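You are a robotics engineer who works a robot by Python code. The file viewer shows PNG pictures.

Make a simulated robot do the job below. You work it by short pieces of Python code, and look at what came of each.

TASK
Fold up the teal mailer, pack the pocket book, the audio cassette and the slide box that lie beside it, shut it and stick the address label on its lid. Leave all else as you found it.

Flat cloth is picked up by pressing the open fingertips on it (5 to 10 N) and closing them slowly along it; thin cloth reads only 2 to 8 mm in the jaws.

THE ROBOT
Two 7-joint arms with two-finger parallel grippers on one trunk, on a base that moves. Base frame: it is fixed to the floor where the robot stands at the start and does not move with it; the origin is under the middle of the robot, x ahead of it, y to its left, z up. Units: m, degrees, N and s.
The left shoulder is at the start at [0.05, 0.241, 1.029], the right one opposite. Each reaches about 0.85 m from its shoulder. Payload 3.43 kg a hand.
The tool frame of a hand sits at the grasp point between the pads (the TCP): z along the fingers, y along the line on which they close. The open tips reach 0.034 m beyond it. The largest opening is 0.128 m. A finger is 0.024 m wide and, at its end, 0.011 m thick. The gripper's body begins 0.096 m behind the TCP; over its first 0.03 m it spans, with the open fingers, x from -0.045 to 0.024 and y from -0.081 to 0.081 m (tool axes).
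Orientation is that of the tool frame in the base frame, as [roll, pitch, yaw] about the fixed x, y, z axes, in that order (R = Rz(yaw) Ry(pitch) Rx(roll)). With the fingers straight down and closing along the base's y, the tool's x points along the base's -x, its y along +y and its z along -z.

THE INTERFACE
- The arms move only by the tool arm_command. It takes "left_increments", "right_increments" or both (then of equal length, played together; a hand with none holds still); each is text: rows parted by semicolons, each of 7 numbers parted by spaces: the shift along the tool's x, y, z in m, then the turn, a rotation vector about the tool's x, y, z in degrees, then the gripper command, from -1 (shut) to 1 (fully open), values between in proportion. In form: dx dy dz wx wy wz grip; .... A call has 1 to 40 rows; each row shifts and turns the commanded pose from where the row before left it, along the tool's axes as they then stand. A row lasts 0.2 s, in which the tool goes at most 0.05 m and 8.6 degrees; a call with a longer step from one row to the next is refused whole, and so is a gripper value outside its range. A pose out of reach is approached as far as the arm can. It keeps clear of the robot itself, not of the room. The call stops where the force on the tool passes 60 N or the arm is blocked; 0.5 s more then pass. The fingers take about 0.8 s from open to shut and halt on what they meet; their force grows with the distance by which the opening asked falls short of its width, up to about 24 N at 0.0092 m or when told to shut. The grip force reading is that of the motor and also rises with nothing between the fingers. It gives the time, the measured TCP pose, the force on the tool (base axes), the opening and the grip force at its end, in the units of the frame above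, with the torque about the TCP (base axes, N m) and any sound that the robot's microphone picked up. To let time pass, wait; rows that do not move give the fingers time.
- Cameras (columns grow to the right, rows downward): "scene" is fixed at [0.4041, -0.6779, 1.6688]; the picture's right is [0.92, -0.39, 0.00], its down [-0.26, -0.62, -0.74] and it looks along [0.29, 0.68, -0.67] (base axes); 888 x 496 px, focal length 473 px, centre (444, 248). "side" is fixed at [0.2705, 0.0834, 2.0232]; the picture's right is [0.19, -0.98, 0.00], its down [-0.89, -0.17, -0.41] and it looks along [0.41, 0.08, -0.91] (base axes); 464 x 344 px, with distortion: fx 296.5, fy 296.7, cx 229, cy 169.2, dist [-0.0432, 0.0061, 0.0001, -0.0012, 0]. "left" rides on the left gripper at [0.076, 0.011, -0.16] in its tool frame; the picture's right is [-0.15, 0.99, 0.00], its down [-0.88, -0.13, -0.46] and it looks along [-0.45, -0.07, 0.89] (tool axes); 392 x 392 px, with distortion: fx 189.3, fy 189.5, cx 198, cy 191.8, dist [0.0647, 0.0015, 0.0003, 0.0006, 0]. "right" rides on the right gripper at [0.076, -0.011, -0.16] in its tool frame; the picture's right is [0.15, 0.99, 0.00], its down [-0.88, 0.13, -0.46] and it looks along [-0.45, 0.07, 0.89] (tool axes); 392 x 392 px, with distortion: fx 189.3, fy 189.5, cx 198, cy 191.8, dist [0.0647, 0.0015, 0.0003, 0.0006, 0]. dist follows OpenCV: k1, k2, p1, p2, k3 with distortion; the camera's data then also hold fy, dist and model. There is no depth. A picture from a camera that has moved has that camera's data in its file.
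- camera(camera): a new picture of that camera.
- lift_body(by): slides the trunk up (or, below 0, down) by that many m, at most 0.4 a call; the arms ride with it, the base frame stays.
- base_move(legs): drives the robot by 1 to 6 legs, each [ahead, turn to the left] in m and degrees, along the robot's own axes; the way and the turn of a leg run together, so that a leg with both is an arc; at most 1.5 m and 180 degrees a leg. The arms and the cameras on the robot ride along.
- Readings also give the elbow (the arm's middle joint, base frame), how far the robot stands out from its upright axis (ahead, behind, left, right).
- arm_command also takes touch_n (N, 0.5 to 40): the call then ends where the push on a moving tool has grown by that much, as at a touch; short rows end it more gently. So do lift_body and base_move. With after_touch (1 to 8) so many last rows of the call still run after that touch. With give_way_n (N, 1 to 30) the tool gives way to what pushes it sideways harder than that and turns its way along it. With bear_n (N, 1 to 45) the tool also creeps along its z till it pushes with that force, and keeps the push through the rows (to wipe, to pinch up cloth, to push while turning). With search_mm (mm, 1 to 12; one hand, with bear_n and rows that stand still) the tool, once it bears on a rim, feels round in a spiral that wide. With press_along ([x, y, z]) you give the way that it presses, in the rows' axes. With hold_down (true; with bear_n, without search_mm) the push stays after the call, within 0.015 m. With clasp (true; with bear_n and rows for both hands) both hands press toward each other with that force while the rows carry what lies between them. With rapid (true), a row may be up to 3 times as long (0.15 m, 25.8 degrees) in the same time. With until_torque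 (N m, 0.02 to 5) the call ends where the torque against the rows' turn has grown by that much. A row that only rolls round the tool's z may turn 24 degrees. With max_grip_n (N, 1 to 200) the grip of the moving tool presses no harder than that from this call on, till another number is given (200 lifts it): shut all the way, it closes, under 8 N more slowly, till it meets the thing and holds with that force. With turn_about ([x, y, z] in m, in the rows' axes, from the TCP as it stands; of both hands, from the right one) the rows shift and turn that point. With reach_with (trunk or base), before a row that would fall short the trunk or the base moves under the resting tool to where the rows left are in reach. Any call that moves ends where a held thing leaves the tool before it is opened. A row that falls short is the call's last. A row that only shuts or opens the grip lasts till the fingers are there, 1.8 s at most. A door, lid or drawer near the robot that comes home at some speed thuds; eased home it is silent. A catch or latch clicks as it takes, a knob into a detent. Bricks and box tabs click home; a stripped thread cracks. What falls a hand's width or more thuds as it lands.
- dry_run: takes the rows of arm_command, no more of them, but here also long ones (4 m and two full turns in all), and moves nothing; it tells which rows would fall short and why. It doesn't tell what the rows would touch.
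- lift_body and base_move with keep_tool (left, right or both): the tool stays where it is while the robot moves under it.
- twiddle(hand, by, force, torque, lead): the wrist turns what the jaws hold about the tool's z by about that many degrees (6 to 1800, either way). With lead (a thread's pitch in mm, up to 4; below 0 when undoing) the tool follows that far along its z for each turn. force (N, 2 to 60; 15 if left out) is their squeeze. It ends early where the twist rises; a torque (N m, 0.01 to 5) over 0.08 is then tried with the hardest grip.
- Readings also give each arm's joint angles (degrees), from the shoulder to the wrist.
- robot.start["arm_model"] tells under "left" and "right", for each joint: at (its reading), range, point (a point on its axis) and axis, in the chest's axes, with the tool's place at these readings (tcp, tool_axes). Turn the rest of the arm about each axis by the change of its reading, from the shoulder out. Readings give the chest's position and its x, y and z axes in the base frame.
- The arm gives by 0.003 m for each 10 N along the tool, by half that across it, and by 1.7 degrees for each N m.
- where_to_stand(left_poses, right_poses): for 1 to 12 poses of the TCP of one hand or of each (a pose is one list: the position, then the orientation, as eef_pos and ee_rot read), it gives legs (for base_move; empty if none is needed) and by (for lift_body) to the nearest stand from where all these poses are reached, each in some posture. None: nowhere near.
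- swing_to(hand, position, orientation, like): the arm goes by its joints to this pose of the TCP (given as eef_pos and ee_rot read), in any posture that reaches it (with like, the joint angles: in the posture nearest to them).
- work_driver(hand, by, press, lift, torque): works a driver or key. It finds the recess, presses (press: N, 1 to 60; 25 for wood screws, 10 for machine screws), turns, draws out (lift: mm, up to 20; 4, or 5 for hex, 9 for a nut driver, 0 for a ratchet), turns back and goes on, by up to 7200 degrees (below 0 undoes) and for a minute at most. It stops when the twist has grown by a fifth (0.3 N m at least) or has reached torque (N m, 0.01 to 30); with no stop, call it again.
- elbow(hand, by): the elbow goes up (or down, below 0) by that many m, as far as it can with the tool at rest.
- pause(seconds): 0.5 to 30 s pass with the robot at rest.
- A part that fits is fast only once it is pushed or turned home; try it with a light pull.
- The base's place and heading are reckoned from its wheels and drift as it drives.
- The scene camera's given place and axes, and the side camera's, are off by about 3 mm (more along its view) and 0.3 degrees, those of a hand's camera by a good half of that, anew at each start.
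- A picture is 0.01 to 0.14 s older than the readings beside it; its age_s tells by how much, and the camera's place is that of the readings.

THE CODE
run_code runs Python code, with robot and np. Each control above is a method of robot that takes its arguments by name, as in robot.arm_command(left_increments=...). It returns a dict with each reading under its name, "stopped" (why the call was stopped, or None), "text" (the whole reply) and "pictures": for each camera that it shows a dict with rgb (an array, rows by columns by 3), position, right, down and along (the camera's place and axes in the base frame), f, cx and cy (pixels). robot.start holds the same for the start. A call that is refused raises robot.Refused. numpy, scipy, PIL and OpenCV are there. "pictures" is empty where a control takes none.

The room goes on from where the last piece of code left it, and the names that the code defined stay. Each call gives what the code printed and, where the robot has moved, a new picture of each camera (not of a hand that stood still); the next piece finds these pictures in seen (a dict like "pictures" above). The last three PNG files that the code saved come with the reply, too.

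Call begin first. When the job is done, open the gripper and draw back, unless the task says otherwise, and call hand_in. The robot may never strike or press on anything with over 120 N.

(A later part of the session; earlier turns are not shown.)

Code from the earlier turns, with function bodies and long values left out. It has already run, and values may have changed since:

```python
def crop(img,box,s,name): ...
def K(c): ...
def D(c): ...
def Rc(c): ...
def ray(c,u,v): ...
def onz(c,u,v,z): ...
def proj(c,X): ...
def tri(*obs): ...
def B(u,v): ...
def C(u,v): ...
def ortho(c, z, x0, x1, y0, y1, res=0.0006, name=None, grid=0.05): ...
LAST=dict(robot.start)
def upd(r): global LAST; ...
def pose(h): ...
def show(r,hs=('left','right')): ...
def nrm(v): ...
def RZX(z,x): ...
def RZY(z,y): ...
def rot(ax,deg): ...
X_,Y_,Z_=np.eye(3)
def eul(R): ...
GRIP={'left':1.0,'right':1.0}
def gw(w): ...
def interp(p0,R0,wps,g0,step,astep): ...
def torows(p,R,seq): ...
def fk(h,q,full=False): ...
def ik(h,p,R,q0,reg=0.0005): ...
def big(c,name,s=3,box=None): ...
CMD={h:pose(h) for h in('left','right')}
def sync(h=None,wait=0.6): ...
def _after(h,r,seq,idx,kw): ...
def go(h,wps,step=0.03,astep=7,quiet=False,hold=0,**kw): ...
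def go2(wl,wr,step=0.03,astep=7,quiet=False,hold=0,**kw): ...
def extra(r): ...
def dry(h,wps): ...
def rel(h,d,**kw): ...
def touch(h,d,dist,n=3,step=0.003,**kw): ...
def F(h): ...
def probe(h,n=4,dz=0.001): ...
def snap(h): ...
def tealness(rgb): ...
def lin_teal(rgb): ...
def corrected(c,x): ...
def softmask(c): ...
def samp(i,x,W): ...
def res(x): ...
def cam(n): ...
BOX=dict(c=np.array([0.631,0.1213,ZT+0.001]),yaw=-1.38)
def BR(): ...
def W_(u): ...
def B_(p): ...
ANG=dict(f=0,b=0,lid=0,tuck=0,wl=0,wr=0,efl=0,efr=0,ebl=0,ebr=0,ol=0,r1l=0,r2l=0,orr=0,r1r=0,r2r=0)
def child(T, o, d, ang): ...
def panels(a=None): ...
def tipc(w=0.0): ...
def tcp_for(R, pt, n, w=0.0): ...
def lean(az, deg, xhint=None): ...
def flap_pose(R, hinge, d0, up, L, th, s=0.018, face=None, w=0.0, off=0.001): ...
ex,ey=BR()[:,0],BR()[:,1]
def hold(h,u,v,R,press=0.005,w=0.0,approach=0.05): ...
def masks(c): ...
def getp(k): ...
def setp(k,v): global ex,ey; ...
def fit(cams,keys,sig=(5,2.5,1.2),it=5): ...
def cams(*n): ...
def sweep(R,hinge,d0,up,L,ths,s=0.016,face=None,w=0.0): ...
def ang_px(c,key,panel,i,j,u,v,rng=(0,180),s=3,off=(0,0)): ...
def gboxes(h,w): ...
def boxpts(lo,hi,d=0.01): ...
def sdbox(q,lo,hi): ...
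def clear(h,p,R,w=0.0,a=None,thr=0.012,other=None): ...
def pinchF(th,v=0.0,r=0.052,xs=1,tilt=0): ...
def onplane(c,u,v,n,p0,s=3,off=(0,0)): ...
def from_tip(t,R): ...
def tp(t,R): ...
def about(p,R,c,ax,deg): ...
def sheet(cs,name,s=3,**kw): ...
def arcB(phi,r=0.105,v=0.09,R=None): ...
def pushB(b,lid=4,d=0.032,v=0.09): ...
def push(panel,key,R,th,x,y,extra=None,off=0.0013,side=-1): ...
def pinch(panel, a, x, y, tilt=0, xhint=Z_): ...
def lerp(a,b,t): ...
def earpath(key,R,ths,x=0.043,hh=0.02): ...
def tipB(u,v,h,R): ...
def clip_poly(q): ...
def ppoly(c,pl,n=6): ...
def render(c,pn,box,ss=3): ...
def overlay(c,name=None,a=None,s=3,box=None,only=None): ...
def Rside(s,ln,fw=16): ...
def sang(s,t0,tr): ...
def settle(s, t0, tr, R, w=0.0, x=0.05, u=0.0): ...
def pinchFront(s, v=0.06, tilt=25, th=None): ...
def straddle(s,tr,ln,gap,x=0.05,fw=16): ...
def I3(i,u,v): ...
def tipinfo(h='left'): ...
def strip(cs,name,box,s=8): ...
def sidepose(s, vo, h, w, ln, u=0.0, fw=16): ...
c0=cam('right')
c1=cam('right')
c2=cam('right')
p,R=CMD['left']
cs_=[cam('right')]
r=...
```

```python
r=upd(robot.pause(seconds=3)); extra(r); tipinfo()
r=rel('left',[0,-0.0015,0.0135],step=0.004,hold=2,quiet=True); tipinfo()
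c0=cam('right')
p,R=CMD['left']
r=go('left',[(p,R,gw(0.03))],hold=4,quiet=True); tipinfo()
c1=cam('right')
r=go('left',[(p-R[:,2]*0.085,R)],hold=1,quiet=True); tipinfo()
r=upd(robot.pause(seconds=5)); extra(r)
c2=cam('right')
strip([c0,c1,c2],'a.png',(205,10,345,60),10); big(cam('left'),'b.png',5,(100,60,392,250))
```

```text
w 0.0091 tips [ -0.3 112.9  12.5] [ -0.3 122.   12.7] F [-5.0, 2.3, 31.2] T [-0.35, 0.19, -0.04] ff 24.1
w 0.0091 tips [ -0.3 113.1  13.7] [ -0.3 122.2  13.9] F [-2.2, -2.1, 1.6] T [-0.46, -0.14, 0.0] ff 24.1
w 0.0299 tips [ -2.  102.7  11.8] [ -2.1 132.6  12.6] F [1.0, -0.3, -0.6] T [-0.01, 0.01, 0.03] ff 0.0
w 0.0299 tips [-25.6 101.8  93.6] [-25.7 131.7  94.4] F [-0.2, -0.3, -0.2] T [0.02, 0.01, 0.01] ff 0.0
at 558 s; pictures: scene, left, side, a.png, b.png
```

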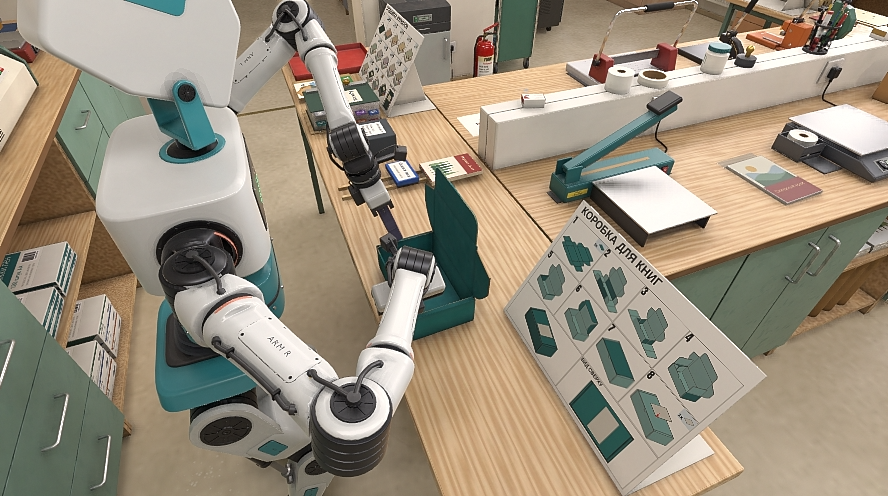

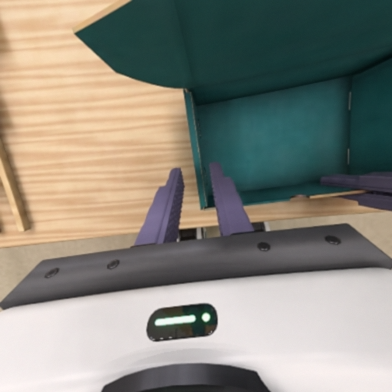

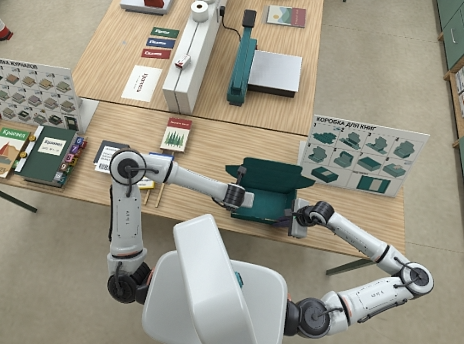

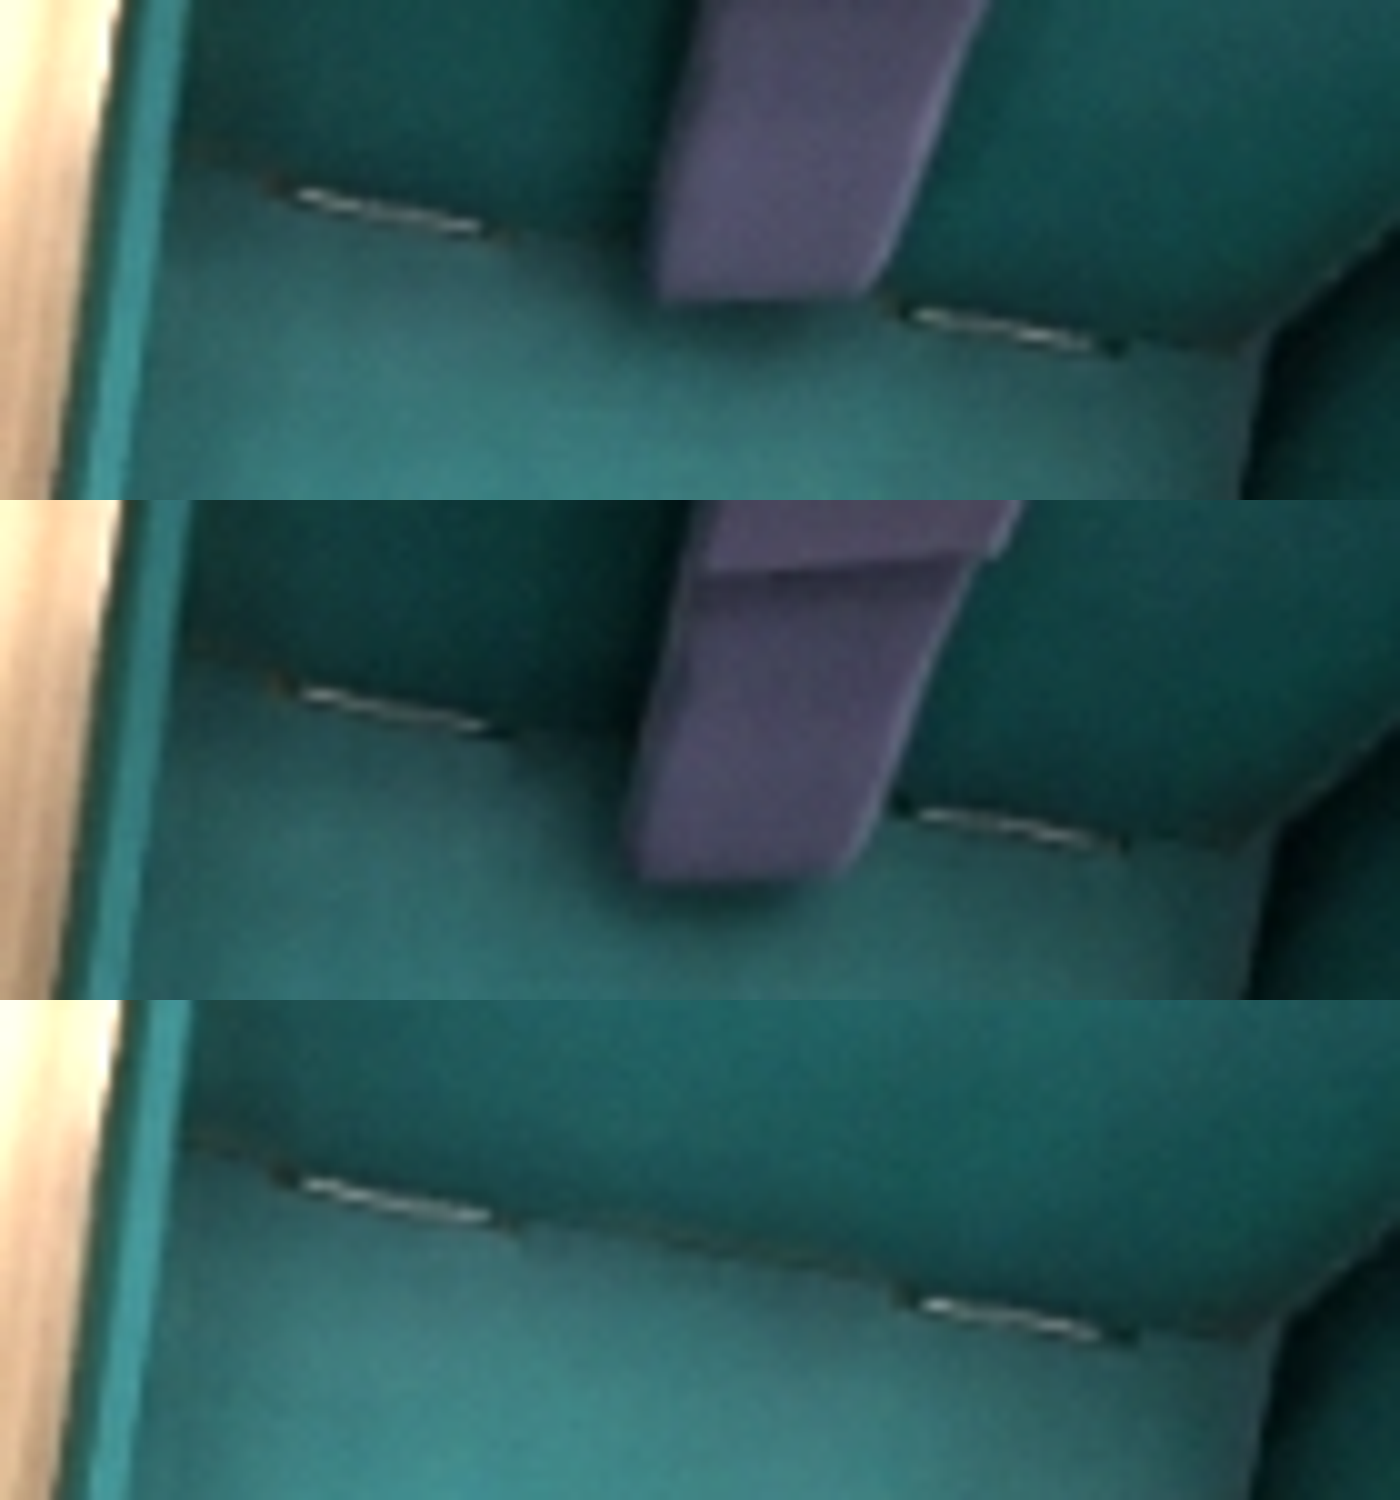

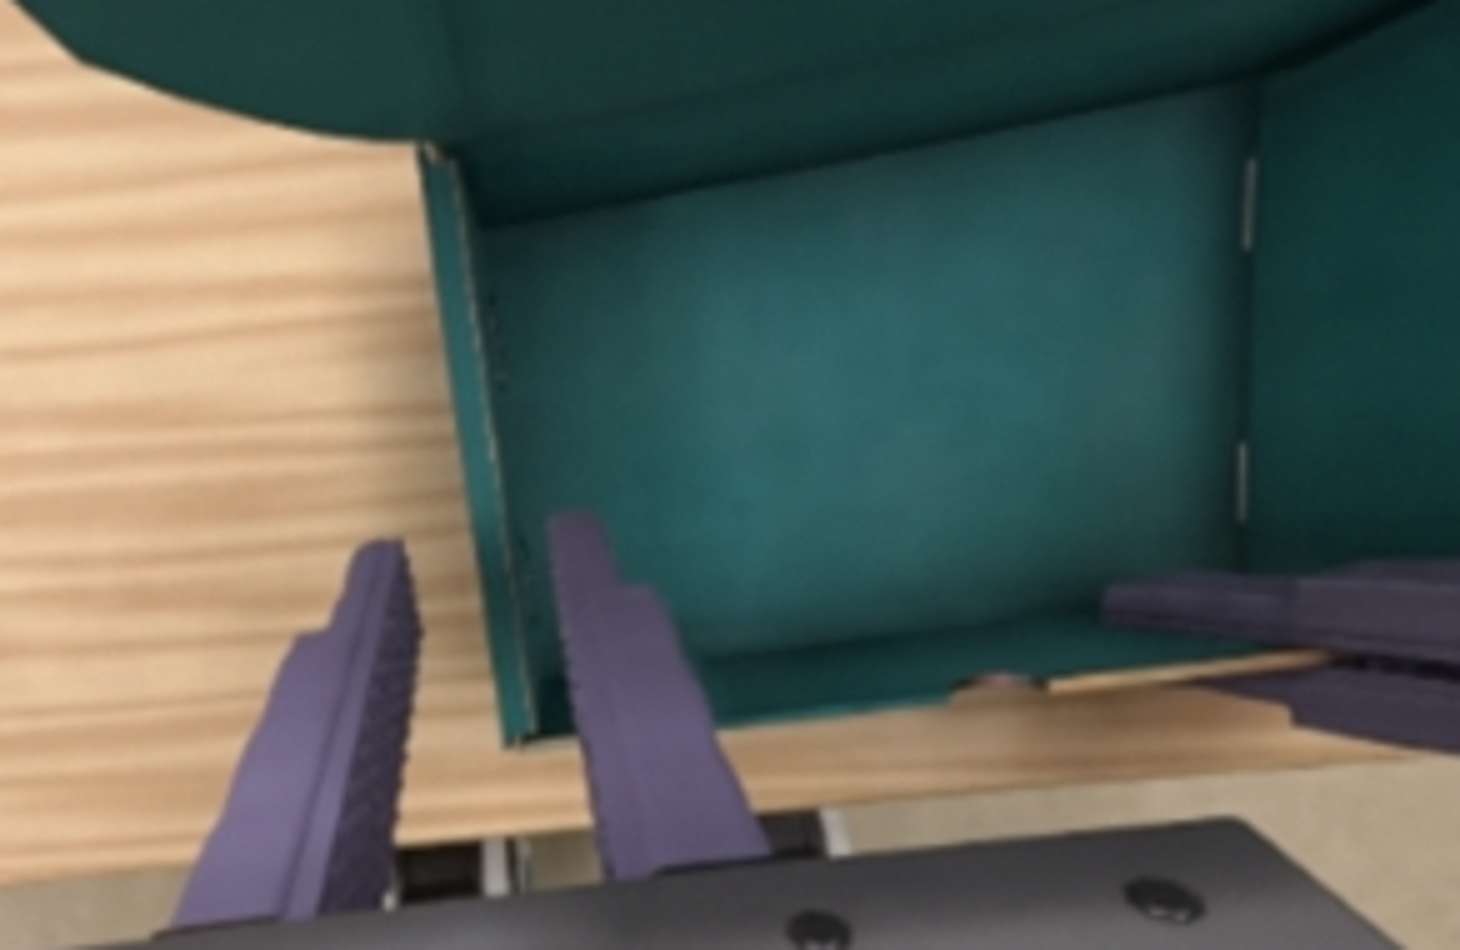

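```python
ANG.update(r1l=89.5,r2l=89.5)
BOX['c']=np.array([0.648,0.024,0.8607])
def pathcheck(h,wps,w=0.0,a=None,thr=0.008,other=None,n=6):
    p,R=CMD[h]; seq=interp(p,R,wps,GRIP[h],0.02,8); worst={}
    for q in seq:
        for s_ in clear(h,q[0],q[1],w,a,thr,other):
            k,v=s_.split(':'); worst[k]=min(worst.get(k,99),float(v))
    return worst
p,R=CMD['right']
go('right',[(p+Z_*0.001,R,gw(0.02))],hold=3,quiet=True)
pu=p-R[:,2]*0.075
pa,Ra=sidepose(-1,0.124,0.10,0.045,1.0,u=-0.027)
wps=[(pu,R),(pu+[-0.01,-0.01,0.02],R),(pa,Ra,gw(0.045))]
print(pathcheck('right',wps,0.03,other=(*CMD['left'],0.03))); print(dry('right',wps))
```

```text
{}
DRY right 6 every row is in reach
{'stopped': None, 'text': 'every row is in reach', 'every row is in reach': '', 'pictures': {}}
at 560 s; pictures: scene, right, side
```

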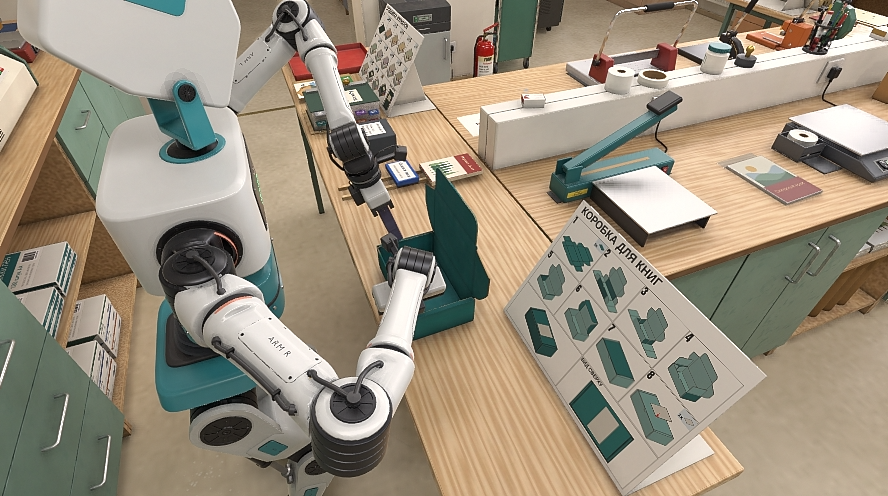

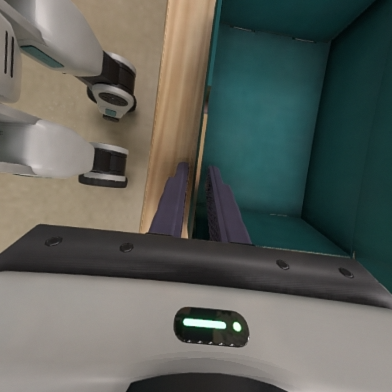

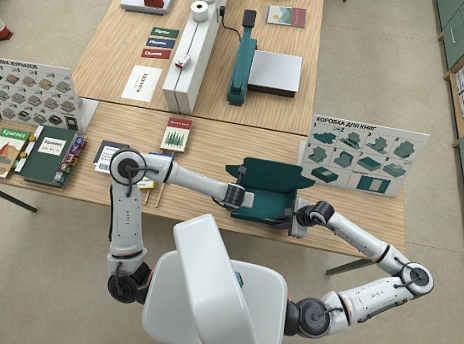

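```python
go('right',wps,hold=2)
cl=cam('left'); cr=cam('right')
fit([cl,cr,cam('scene'),cam('side')],['x','y','yaw','f','b','lid'])
sheet([cl,cr],'a.png',s=4)
```

```text
right [0.6135, -0.0778, 0.9921] [-179.0, -16.1, 0.2] F [-0.2, -0.1, -0.2] T [0.01, 0.01, -0.02] w 0.0446 ff 0.1 q [100.1, 55.5, -92.8, 131.9, -97.4, 85.5, 76.5]
fit {'x': (644.5, 0.1), 'y': (19.9, 0.1), 'yaw': (-0.5, 0.0), 'f': (92.4, 0.2), 'b': (85.3, 0.1), 'lid': (3.9, 0.1)} res 2521
at 564 s; pictures: scene, right, side, a.png
```

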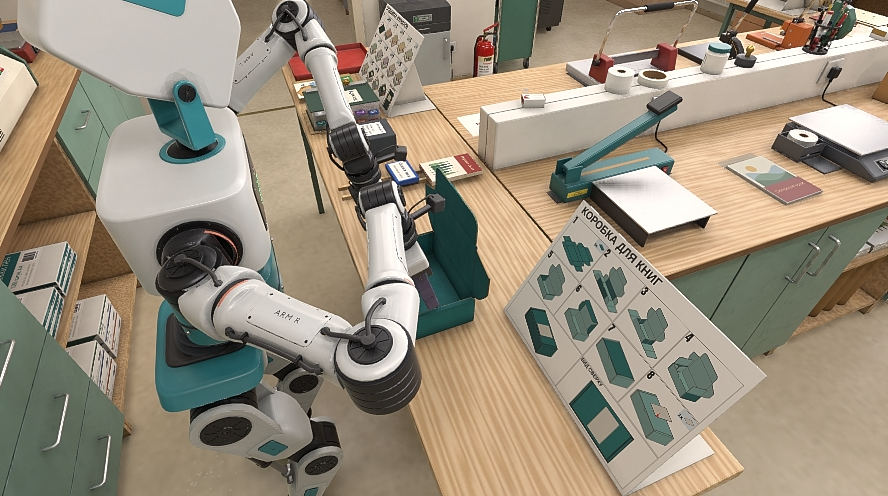

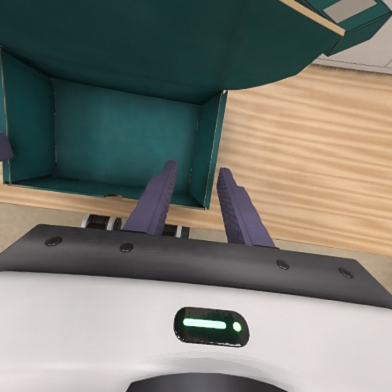

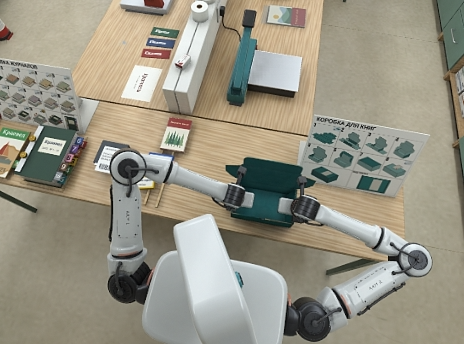

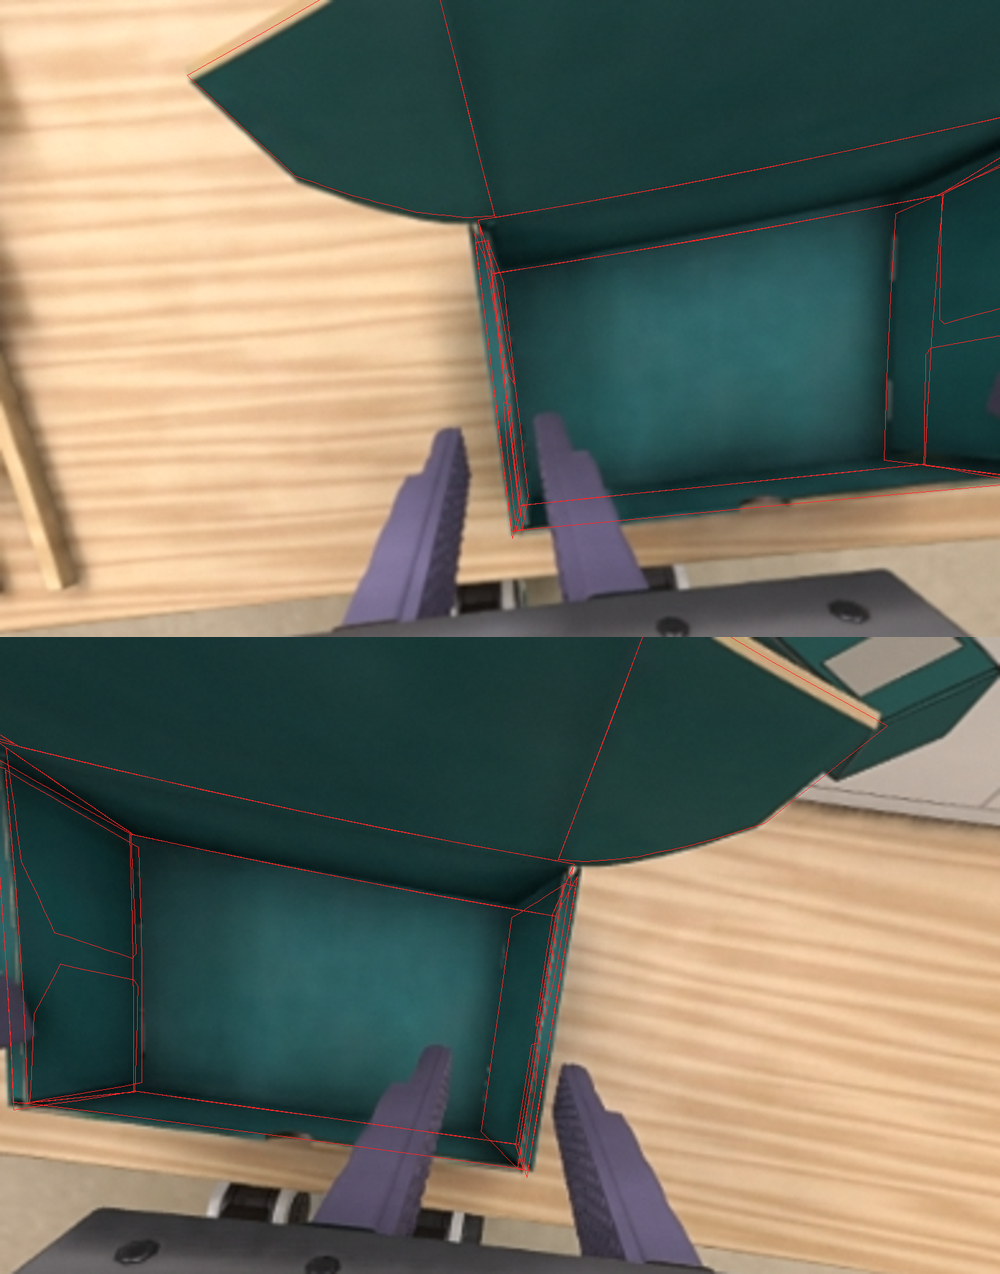

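```python
BOX['c']=np.array([0.647,0.0205,0.8607]); BOX['yaw']=-0.2; ANG.update(f=90,b=88,lid=1)
pp,Rp=pinchFront(1,0.057,25)
print(pp)
p,R=CMD['left']
wps=[(pp-Rp[:,2]*0.085+[0,0,0.005],Rp,gw(0.022)),(pp-Rp[:,2]*0.06,Rp)]
print(pathcheck('left',wps,0.03,other=(*CMD['right'],0.045))); dry('left',wps+[(pp,Rp)])
pr,Rr=sidepose(-1,0.122,0.0115,0.038,1.0,u=-0.001)
print(clear('left',pp,Rp,0.003,other=(pr,Rr,0.038)))
go('left',wps,hold=2)
go('left',[(pp,Rp)],step=0.008,touch_n=5,hold=1)
go('left',[(pp,Rp,-1)],hold=4); tipinfo('left')
```

```text
[0.5782 0.0921 0.9135]
{}
DRY left 6 every row is in reach
['f/fin1:1']
left [0.5793, 0.1201, 0.9693] [-179.9, -25.0, -90.0] F [-0.2, -0.1, -0.4] T [-0.01, -0.02, 0.0] w 0.022 ff 0.0 q [108.7, 32.1, -109.9, 120.2, -77.7, 49.0, -7.5]
left [0.5794, 0.0976, 0.9164] [-179.9, -25.0, -90.0] F [0.4, -0.8, -0.8] T [0.03, 0.0, 0.01] w 0.022 ff 0.0 q [103.2, 25.7, -114.5, 117.2, -86.7, 43.0, -2.0]
left [0.5795, 0.0976, 0.9163] [-179.8, -25.0, -90.1] F [-0.4, -0.7, -0.5] T [0.01, -0.02, -0.01] w 0.0026 ff 23.6 q [103.2, 25.6, -114.5, 117.2, -86.8, 43.0, -1.9]
w 0.0026 tips [-68.9  62.5  24.8] [-66.3  62.5  24.8] F [-0.4, -0.7, -0.5] T [0.01, -0.02, -0.01] ff 23.6
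at 572 s; pictures: scene, left, side
```

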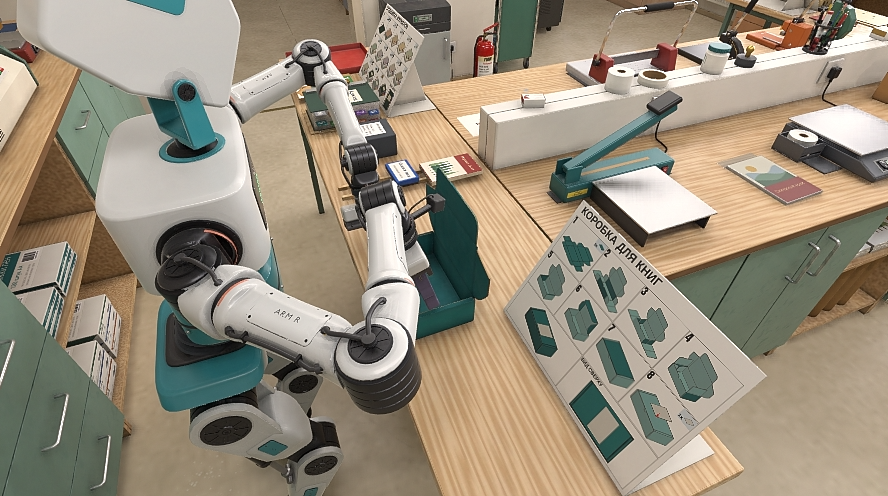

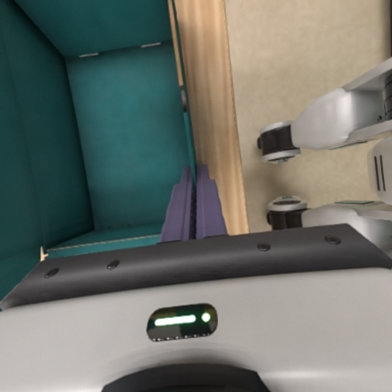

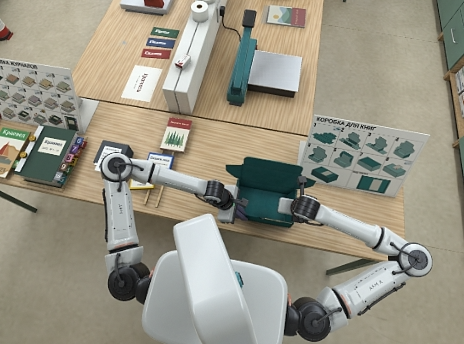

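```python
sync(wait=0.5)
rel('left',[0,0,-0.001],hold=2,quiet=True); tipinfo('left'); tipinfo('right')
pa,Ra=sidepose(-1,0.1225,0.085,0.040,1.0,u=-0.022)
go('right',[(pa,Ra,gw(0.040))],hold=2,quiet=True); tipinfo('right')
pr,Rr=sidepose(-1,0.1225,0.012,0.040,1.0,u=-0.001)
go('right',[(pr,Rr)],step=0.005,touch_n=6,hold=2); tipinfo('right')
cl=cam('left'); big(cl,'a.png',8,(50,0,200,100))
```

```text
w 0.0026 tips [-68.9  62.4  24.7] [-66.3  62.4  24.7] F [-1.1, -0.5, 2.3] T [0.16, -0.02, -0.03] ff 24.0
w 0.0446 tips [ -23.2 -119.7   98.6] [-23.9 -75.1  99.5] F [0.2, -0.3, -0.6] T [0.0, -0.02, -0.02] ff 0.0
w 0.0397 tips [ -22.8 -122.4   84.5] [-22.4 -82.7  85.2] F [-1.0, -0.6, 0.0] T [0.0, 0.01, -0.02] ff 0.0
right [0.6374, -0.0837, 0.9072] [-178.9, -16.1, -1.0] F [0.0, -0.2, 1.3] T [-0.03, 0.03, 0.01] w 0.0397 ff 0.1 q [88.6, 54.2, -99.1, 126.8, -112.5, 77.2, 76.7]
w 0.0397 tips [   0.  -123.6   13.5] [  0.4 -83.9  14.2] F [0.0, -0.2, 1.3] T [-0.03, 0.03, 0.01] ff 0.1
at 578 s; pictures: scene, right, side, a.png
```

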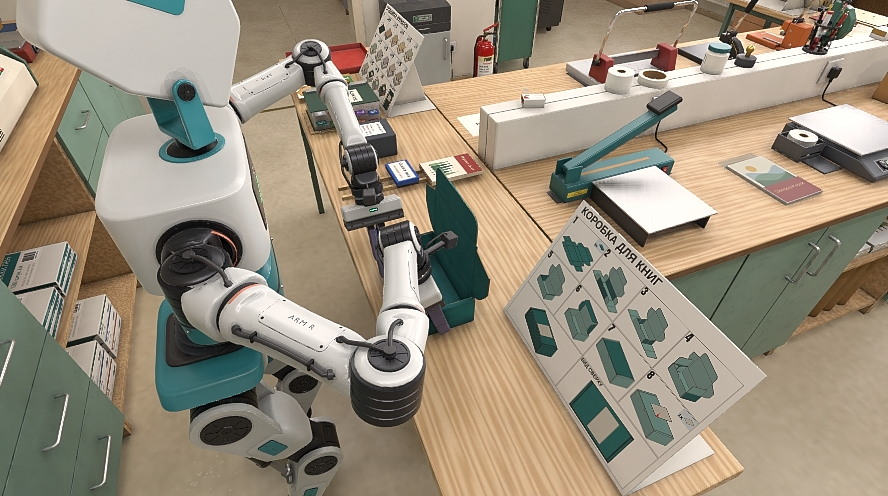

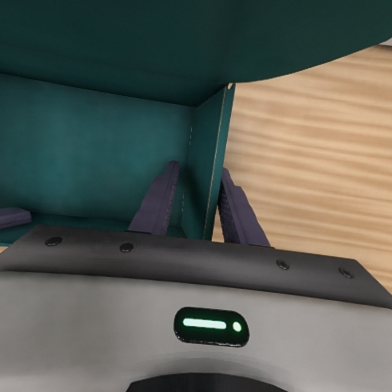

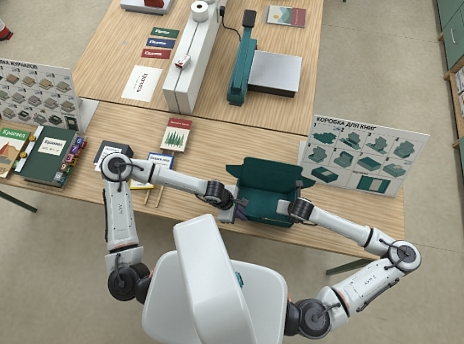

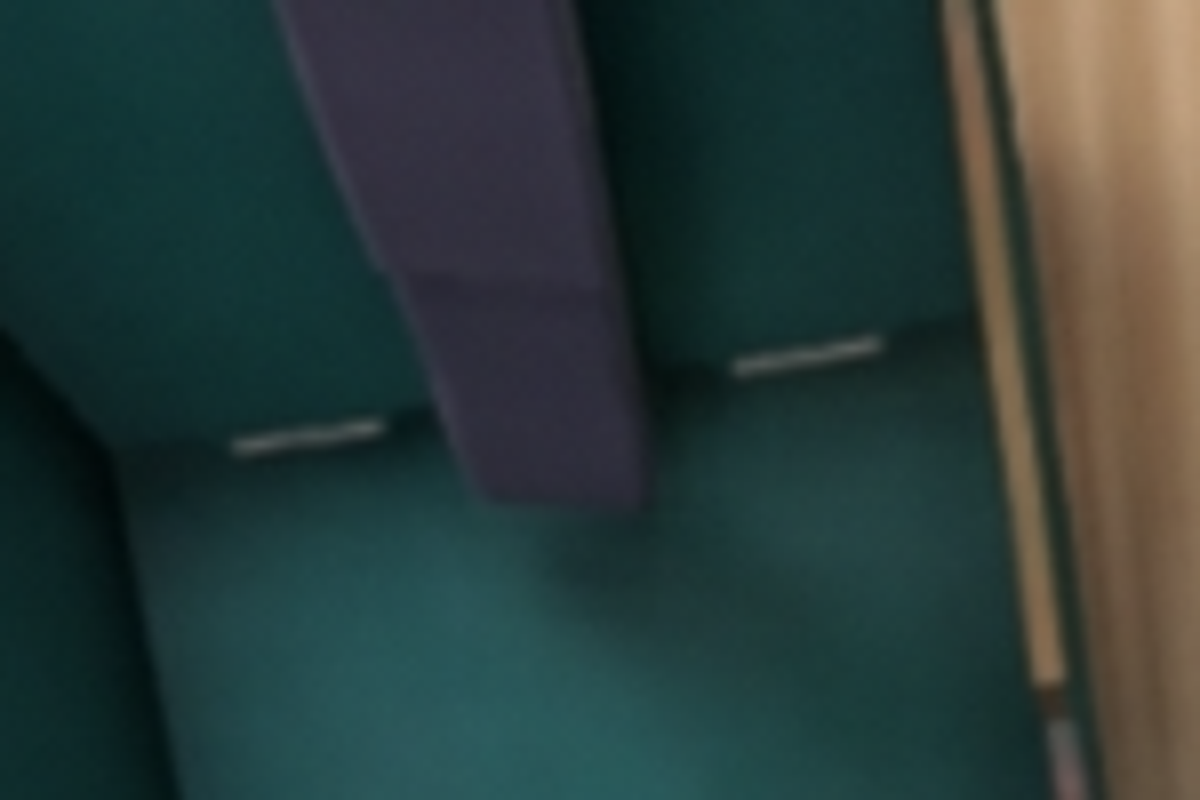

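```python
p,R=sidepose(-1,0.117,0.0115,0.026,0.5,u=-0.001)
r=go('right',[(p,R,gw(0.026))],hold=3,quiet=True); tipinfo('right')
p2,R=sidepose(-1,0.117,0.0115,0.014,0.5,u=-0.001)
r=go('right',[(p,R,gw(0.018)),((p+p2)/2,R,gw(0.008)),(p2,R,-1)],hold=3,quiet=True); tipinfo('right')
cs_=[cam('left')]
for i in range(4):
    fy=LAST['right_force'][1]
    if LAST['right_gripper_width']<0.0097 and abs(fy-4)<3: break
    d=np.clip((fy-5.5)*0.0004,-0.003,0.003)
    rel('right',[0,d,0],hold=2,quiet=True); tipinfo('right')
cs_.append(cam('left'))
strip(cs_,'a.png',(50,10,190,70),10); print(LAST['right_ee_rot'])
```

```text
w 0.0261 tips [  -0.3 -120.6   12.3] [ -0.  -94.5  12.5] F [-0.1, -1.7, 0.0] T [-0.04, 0.01, 0.04] ff 1.1
w 0.0088 tips [  -0.5 -116.    12.5] [  -0.5 -107.2   12.6] F [1.5, -6.2, 1.7] T [-0.17, -0.07, 0.11] ff 23.8
w 0.0088 tips [   0.5 -119.5   12.8] [   0.5 -110.7   12.8] F [1.3, -0.4, 1.7] T [-0.26, -0.01, -0.06] ff 23.9
w 0.0088 tips [   0.5 -119.6   12.8] [   0.5 -110.8   12.8] F [1.5, 2.2, 3.5] T [-0.31, 0.01, -0.04] ff 24.3
[-179.7, -16.0, -0.4]
at 582 s; pictures: scene, right, side, a.png
```

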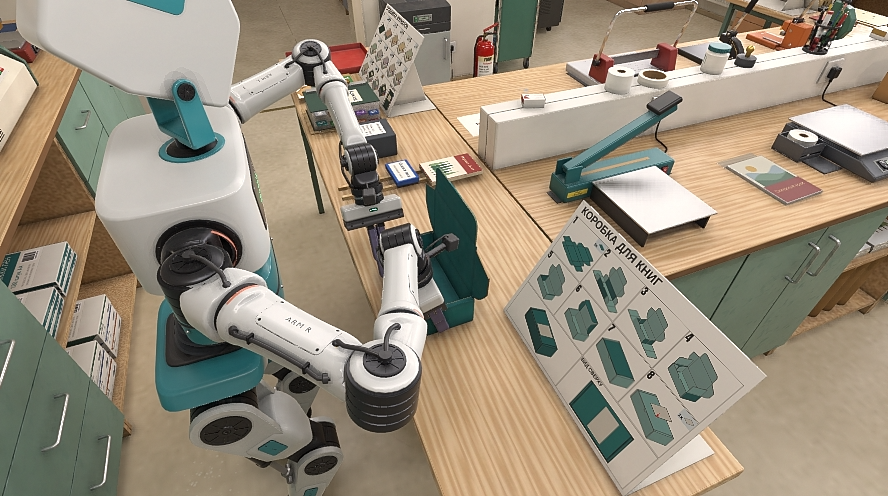

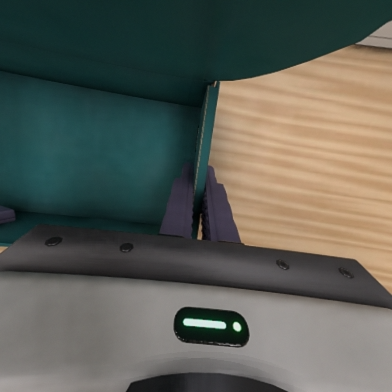

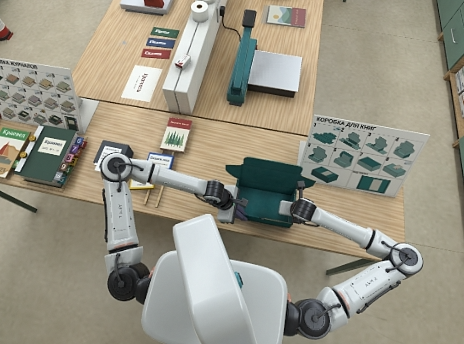

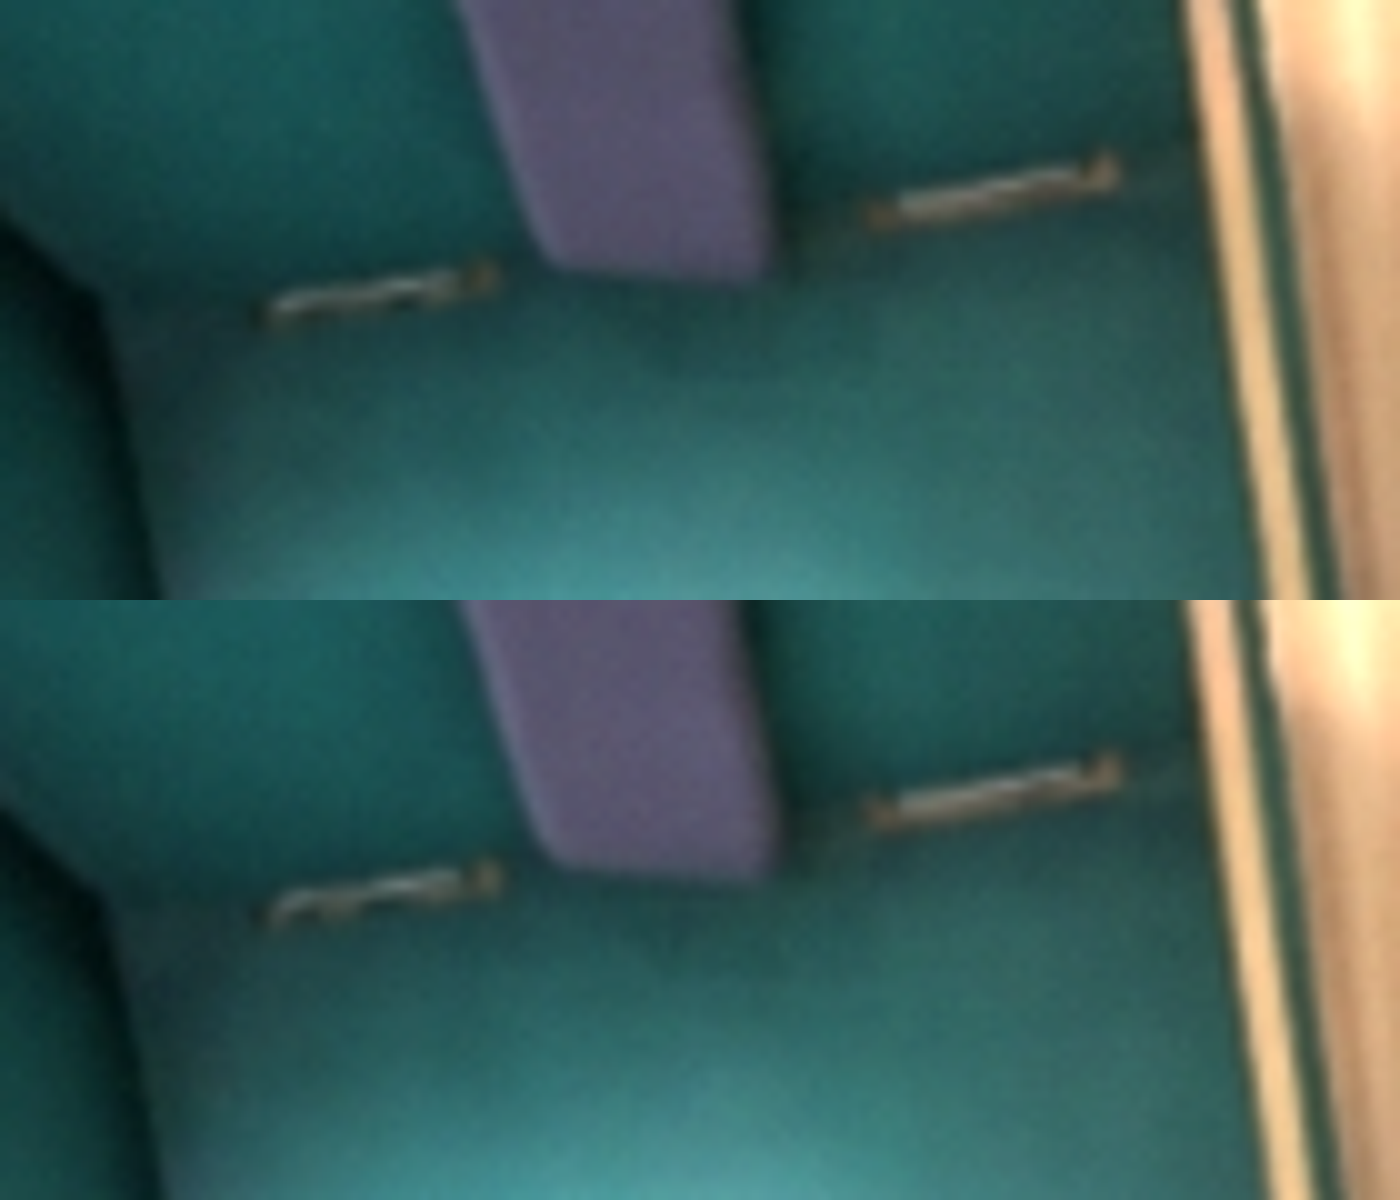

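```python
for i in range(7):
    r=rel('right',[0,0,-0.003],hold=2,quiet=True); tipinfo('right')
    if LAST['right_force'][2]>40 or 'click' in r['text']: break
cs_=[cs_[-1],cam('left')]
strip(cs_,'a.png',(50,10,190,70),10)
```

```text
w 0.0088 tips [   0.5 -119.6   12.8] [   0.5 -110.8   12.8] F [1.0, 2.0, 9.4] T [-0.32, 0.09, -0.03] ff 23.8
w 0.0088 tips [   0.4 -119.7   12.8] [   0.4 -110.9   12.8] F [0.4, 1.2, 16.8] T [-0.35, 0.21, -0.02] ff 24.0
w 0.0088 tips [   0.6 -119.7   12.8] [   0.6 -110.9   12.9] F [-1.7, 0.5, 23.0] T [-0.38, 0.1, 0.03] ff 23.8
w 0.0089 tips [  -0.2 -117.7   11. ] [  -0.2 -108.8   11. ] F [-1.9, -1.0, 28.2] T [-0.29, 0.33, 0.03] ff 23.6
  > heard: click, click
w 0.009 tips [  -0.6 -119.2   11.9] [  -0.6 -110.2   12. ] F [-1.6, 0.7, 31.0] T [-0.34, 0.25, -0.01] ff 24.0
at 586 s; pictures: scene, side, a.png
```

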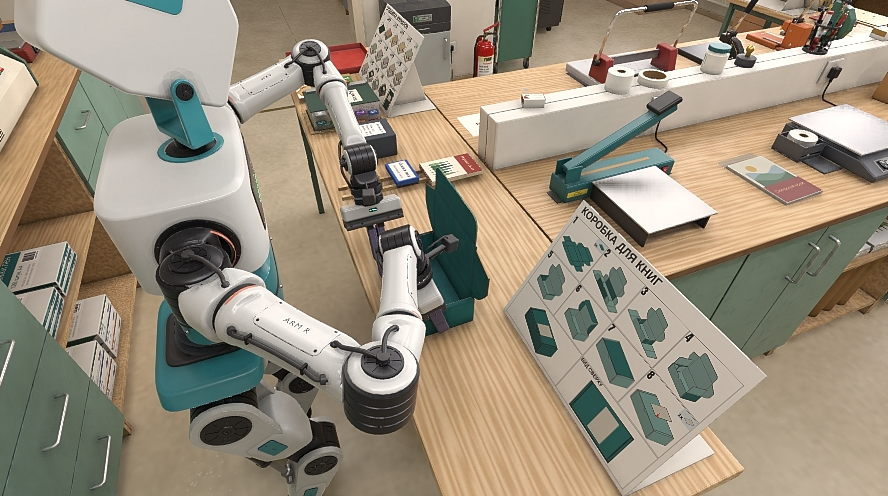

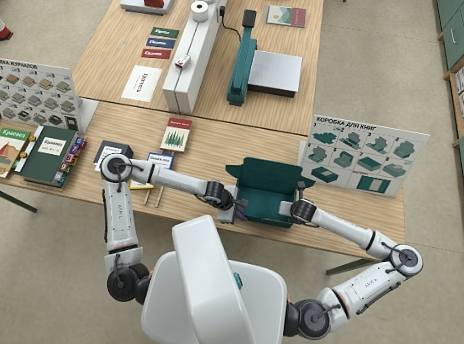

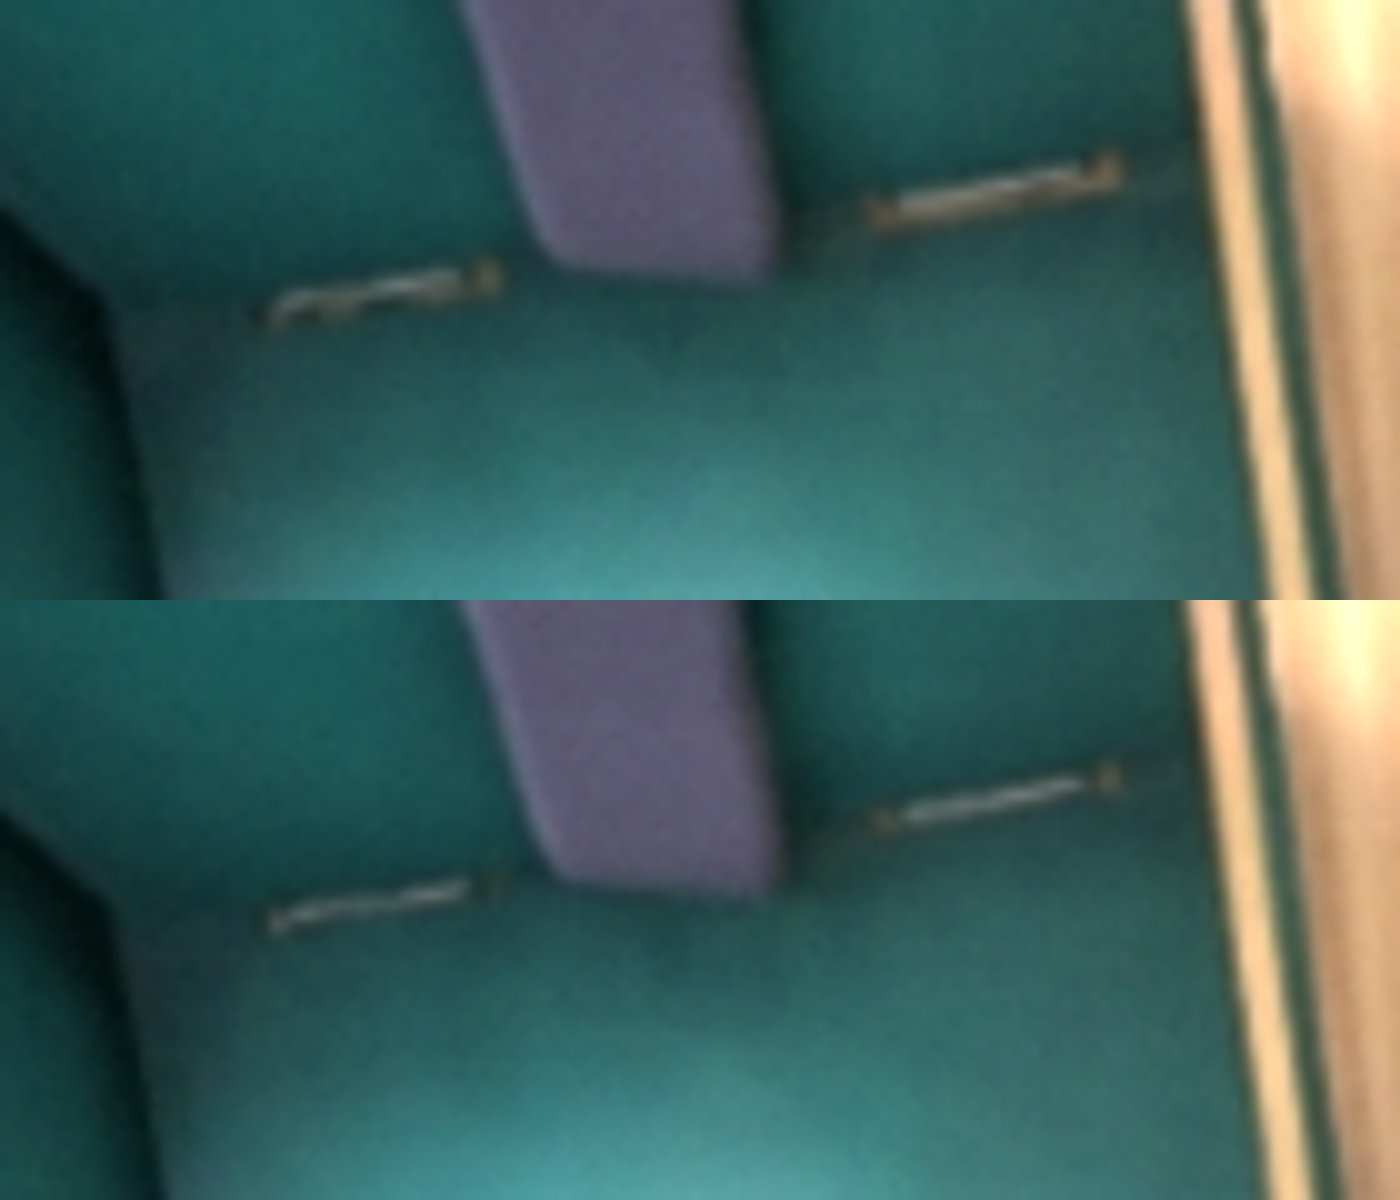

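```python
r=rel('right',[0,0,-0.0015],hold=8,quiet=True); tipinfo('right')
r=rel('right',[0,0.001,0.0155],step=0.004,hold=2,quiet=True); tipinfo('right')
p,R=CMD['right']
r=go('right',[(p,R,gw(0.03))],hold=4,quiet=True); tipinfo('right')
c1=cam('left')
r=go('right',[(p-R[:,2]*0.095,R)],hold=1,quiet=True); tipinfo('right')
r=upd(robot.pause(seconds=5)); extra(r)
c2=cam('left'); strip([c1,c2],'a.png',(50,10,190,70),10)
ANG.update(r1r=89.5,r2r=89.5)
cr=cam('right'); big(cr,'b.png',6,(0,40,260,230))
```

```text
w 0.009 tips [  -0.5 -119.3   11.7] [  -0.5 -110.3   11.8] F [-3.8, 0.3, 33.1] T [-0.25, 0.26, 0.1] ff 24.3
w 0.009 tips [   0.2 -118.9   10.3] [   0.2 -109.9   10.3] F [0.0, -0.6, 2.0] T [-0.25, -0.3, 0.08] ff 23.7
w 0.0299 tips [  -1.5 -128.9    9.4] [ -1.4 -99.    9.7] F [0.2, 0.7, 0.5] T [0.01, -0.01, -0.02] ff 0.1
w 0.0299 tips [ -27.9 -129.4   99.8] [-27.8 -99.5 100.1] F [-0.8, -0.2, 0.1] T [-0.04, -0.03, 0.0] ff 0.1
at 597 s; pictures: scene, right, side, a.png, b.png
```

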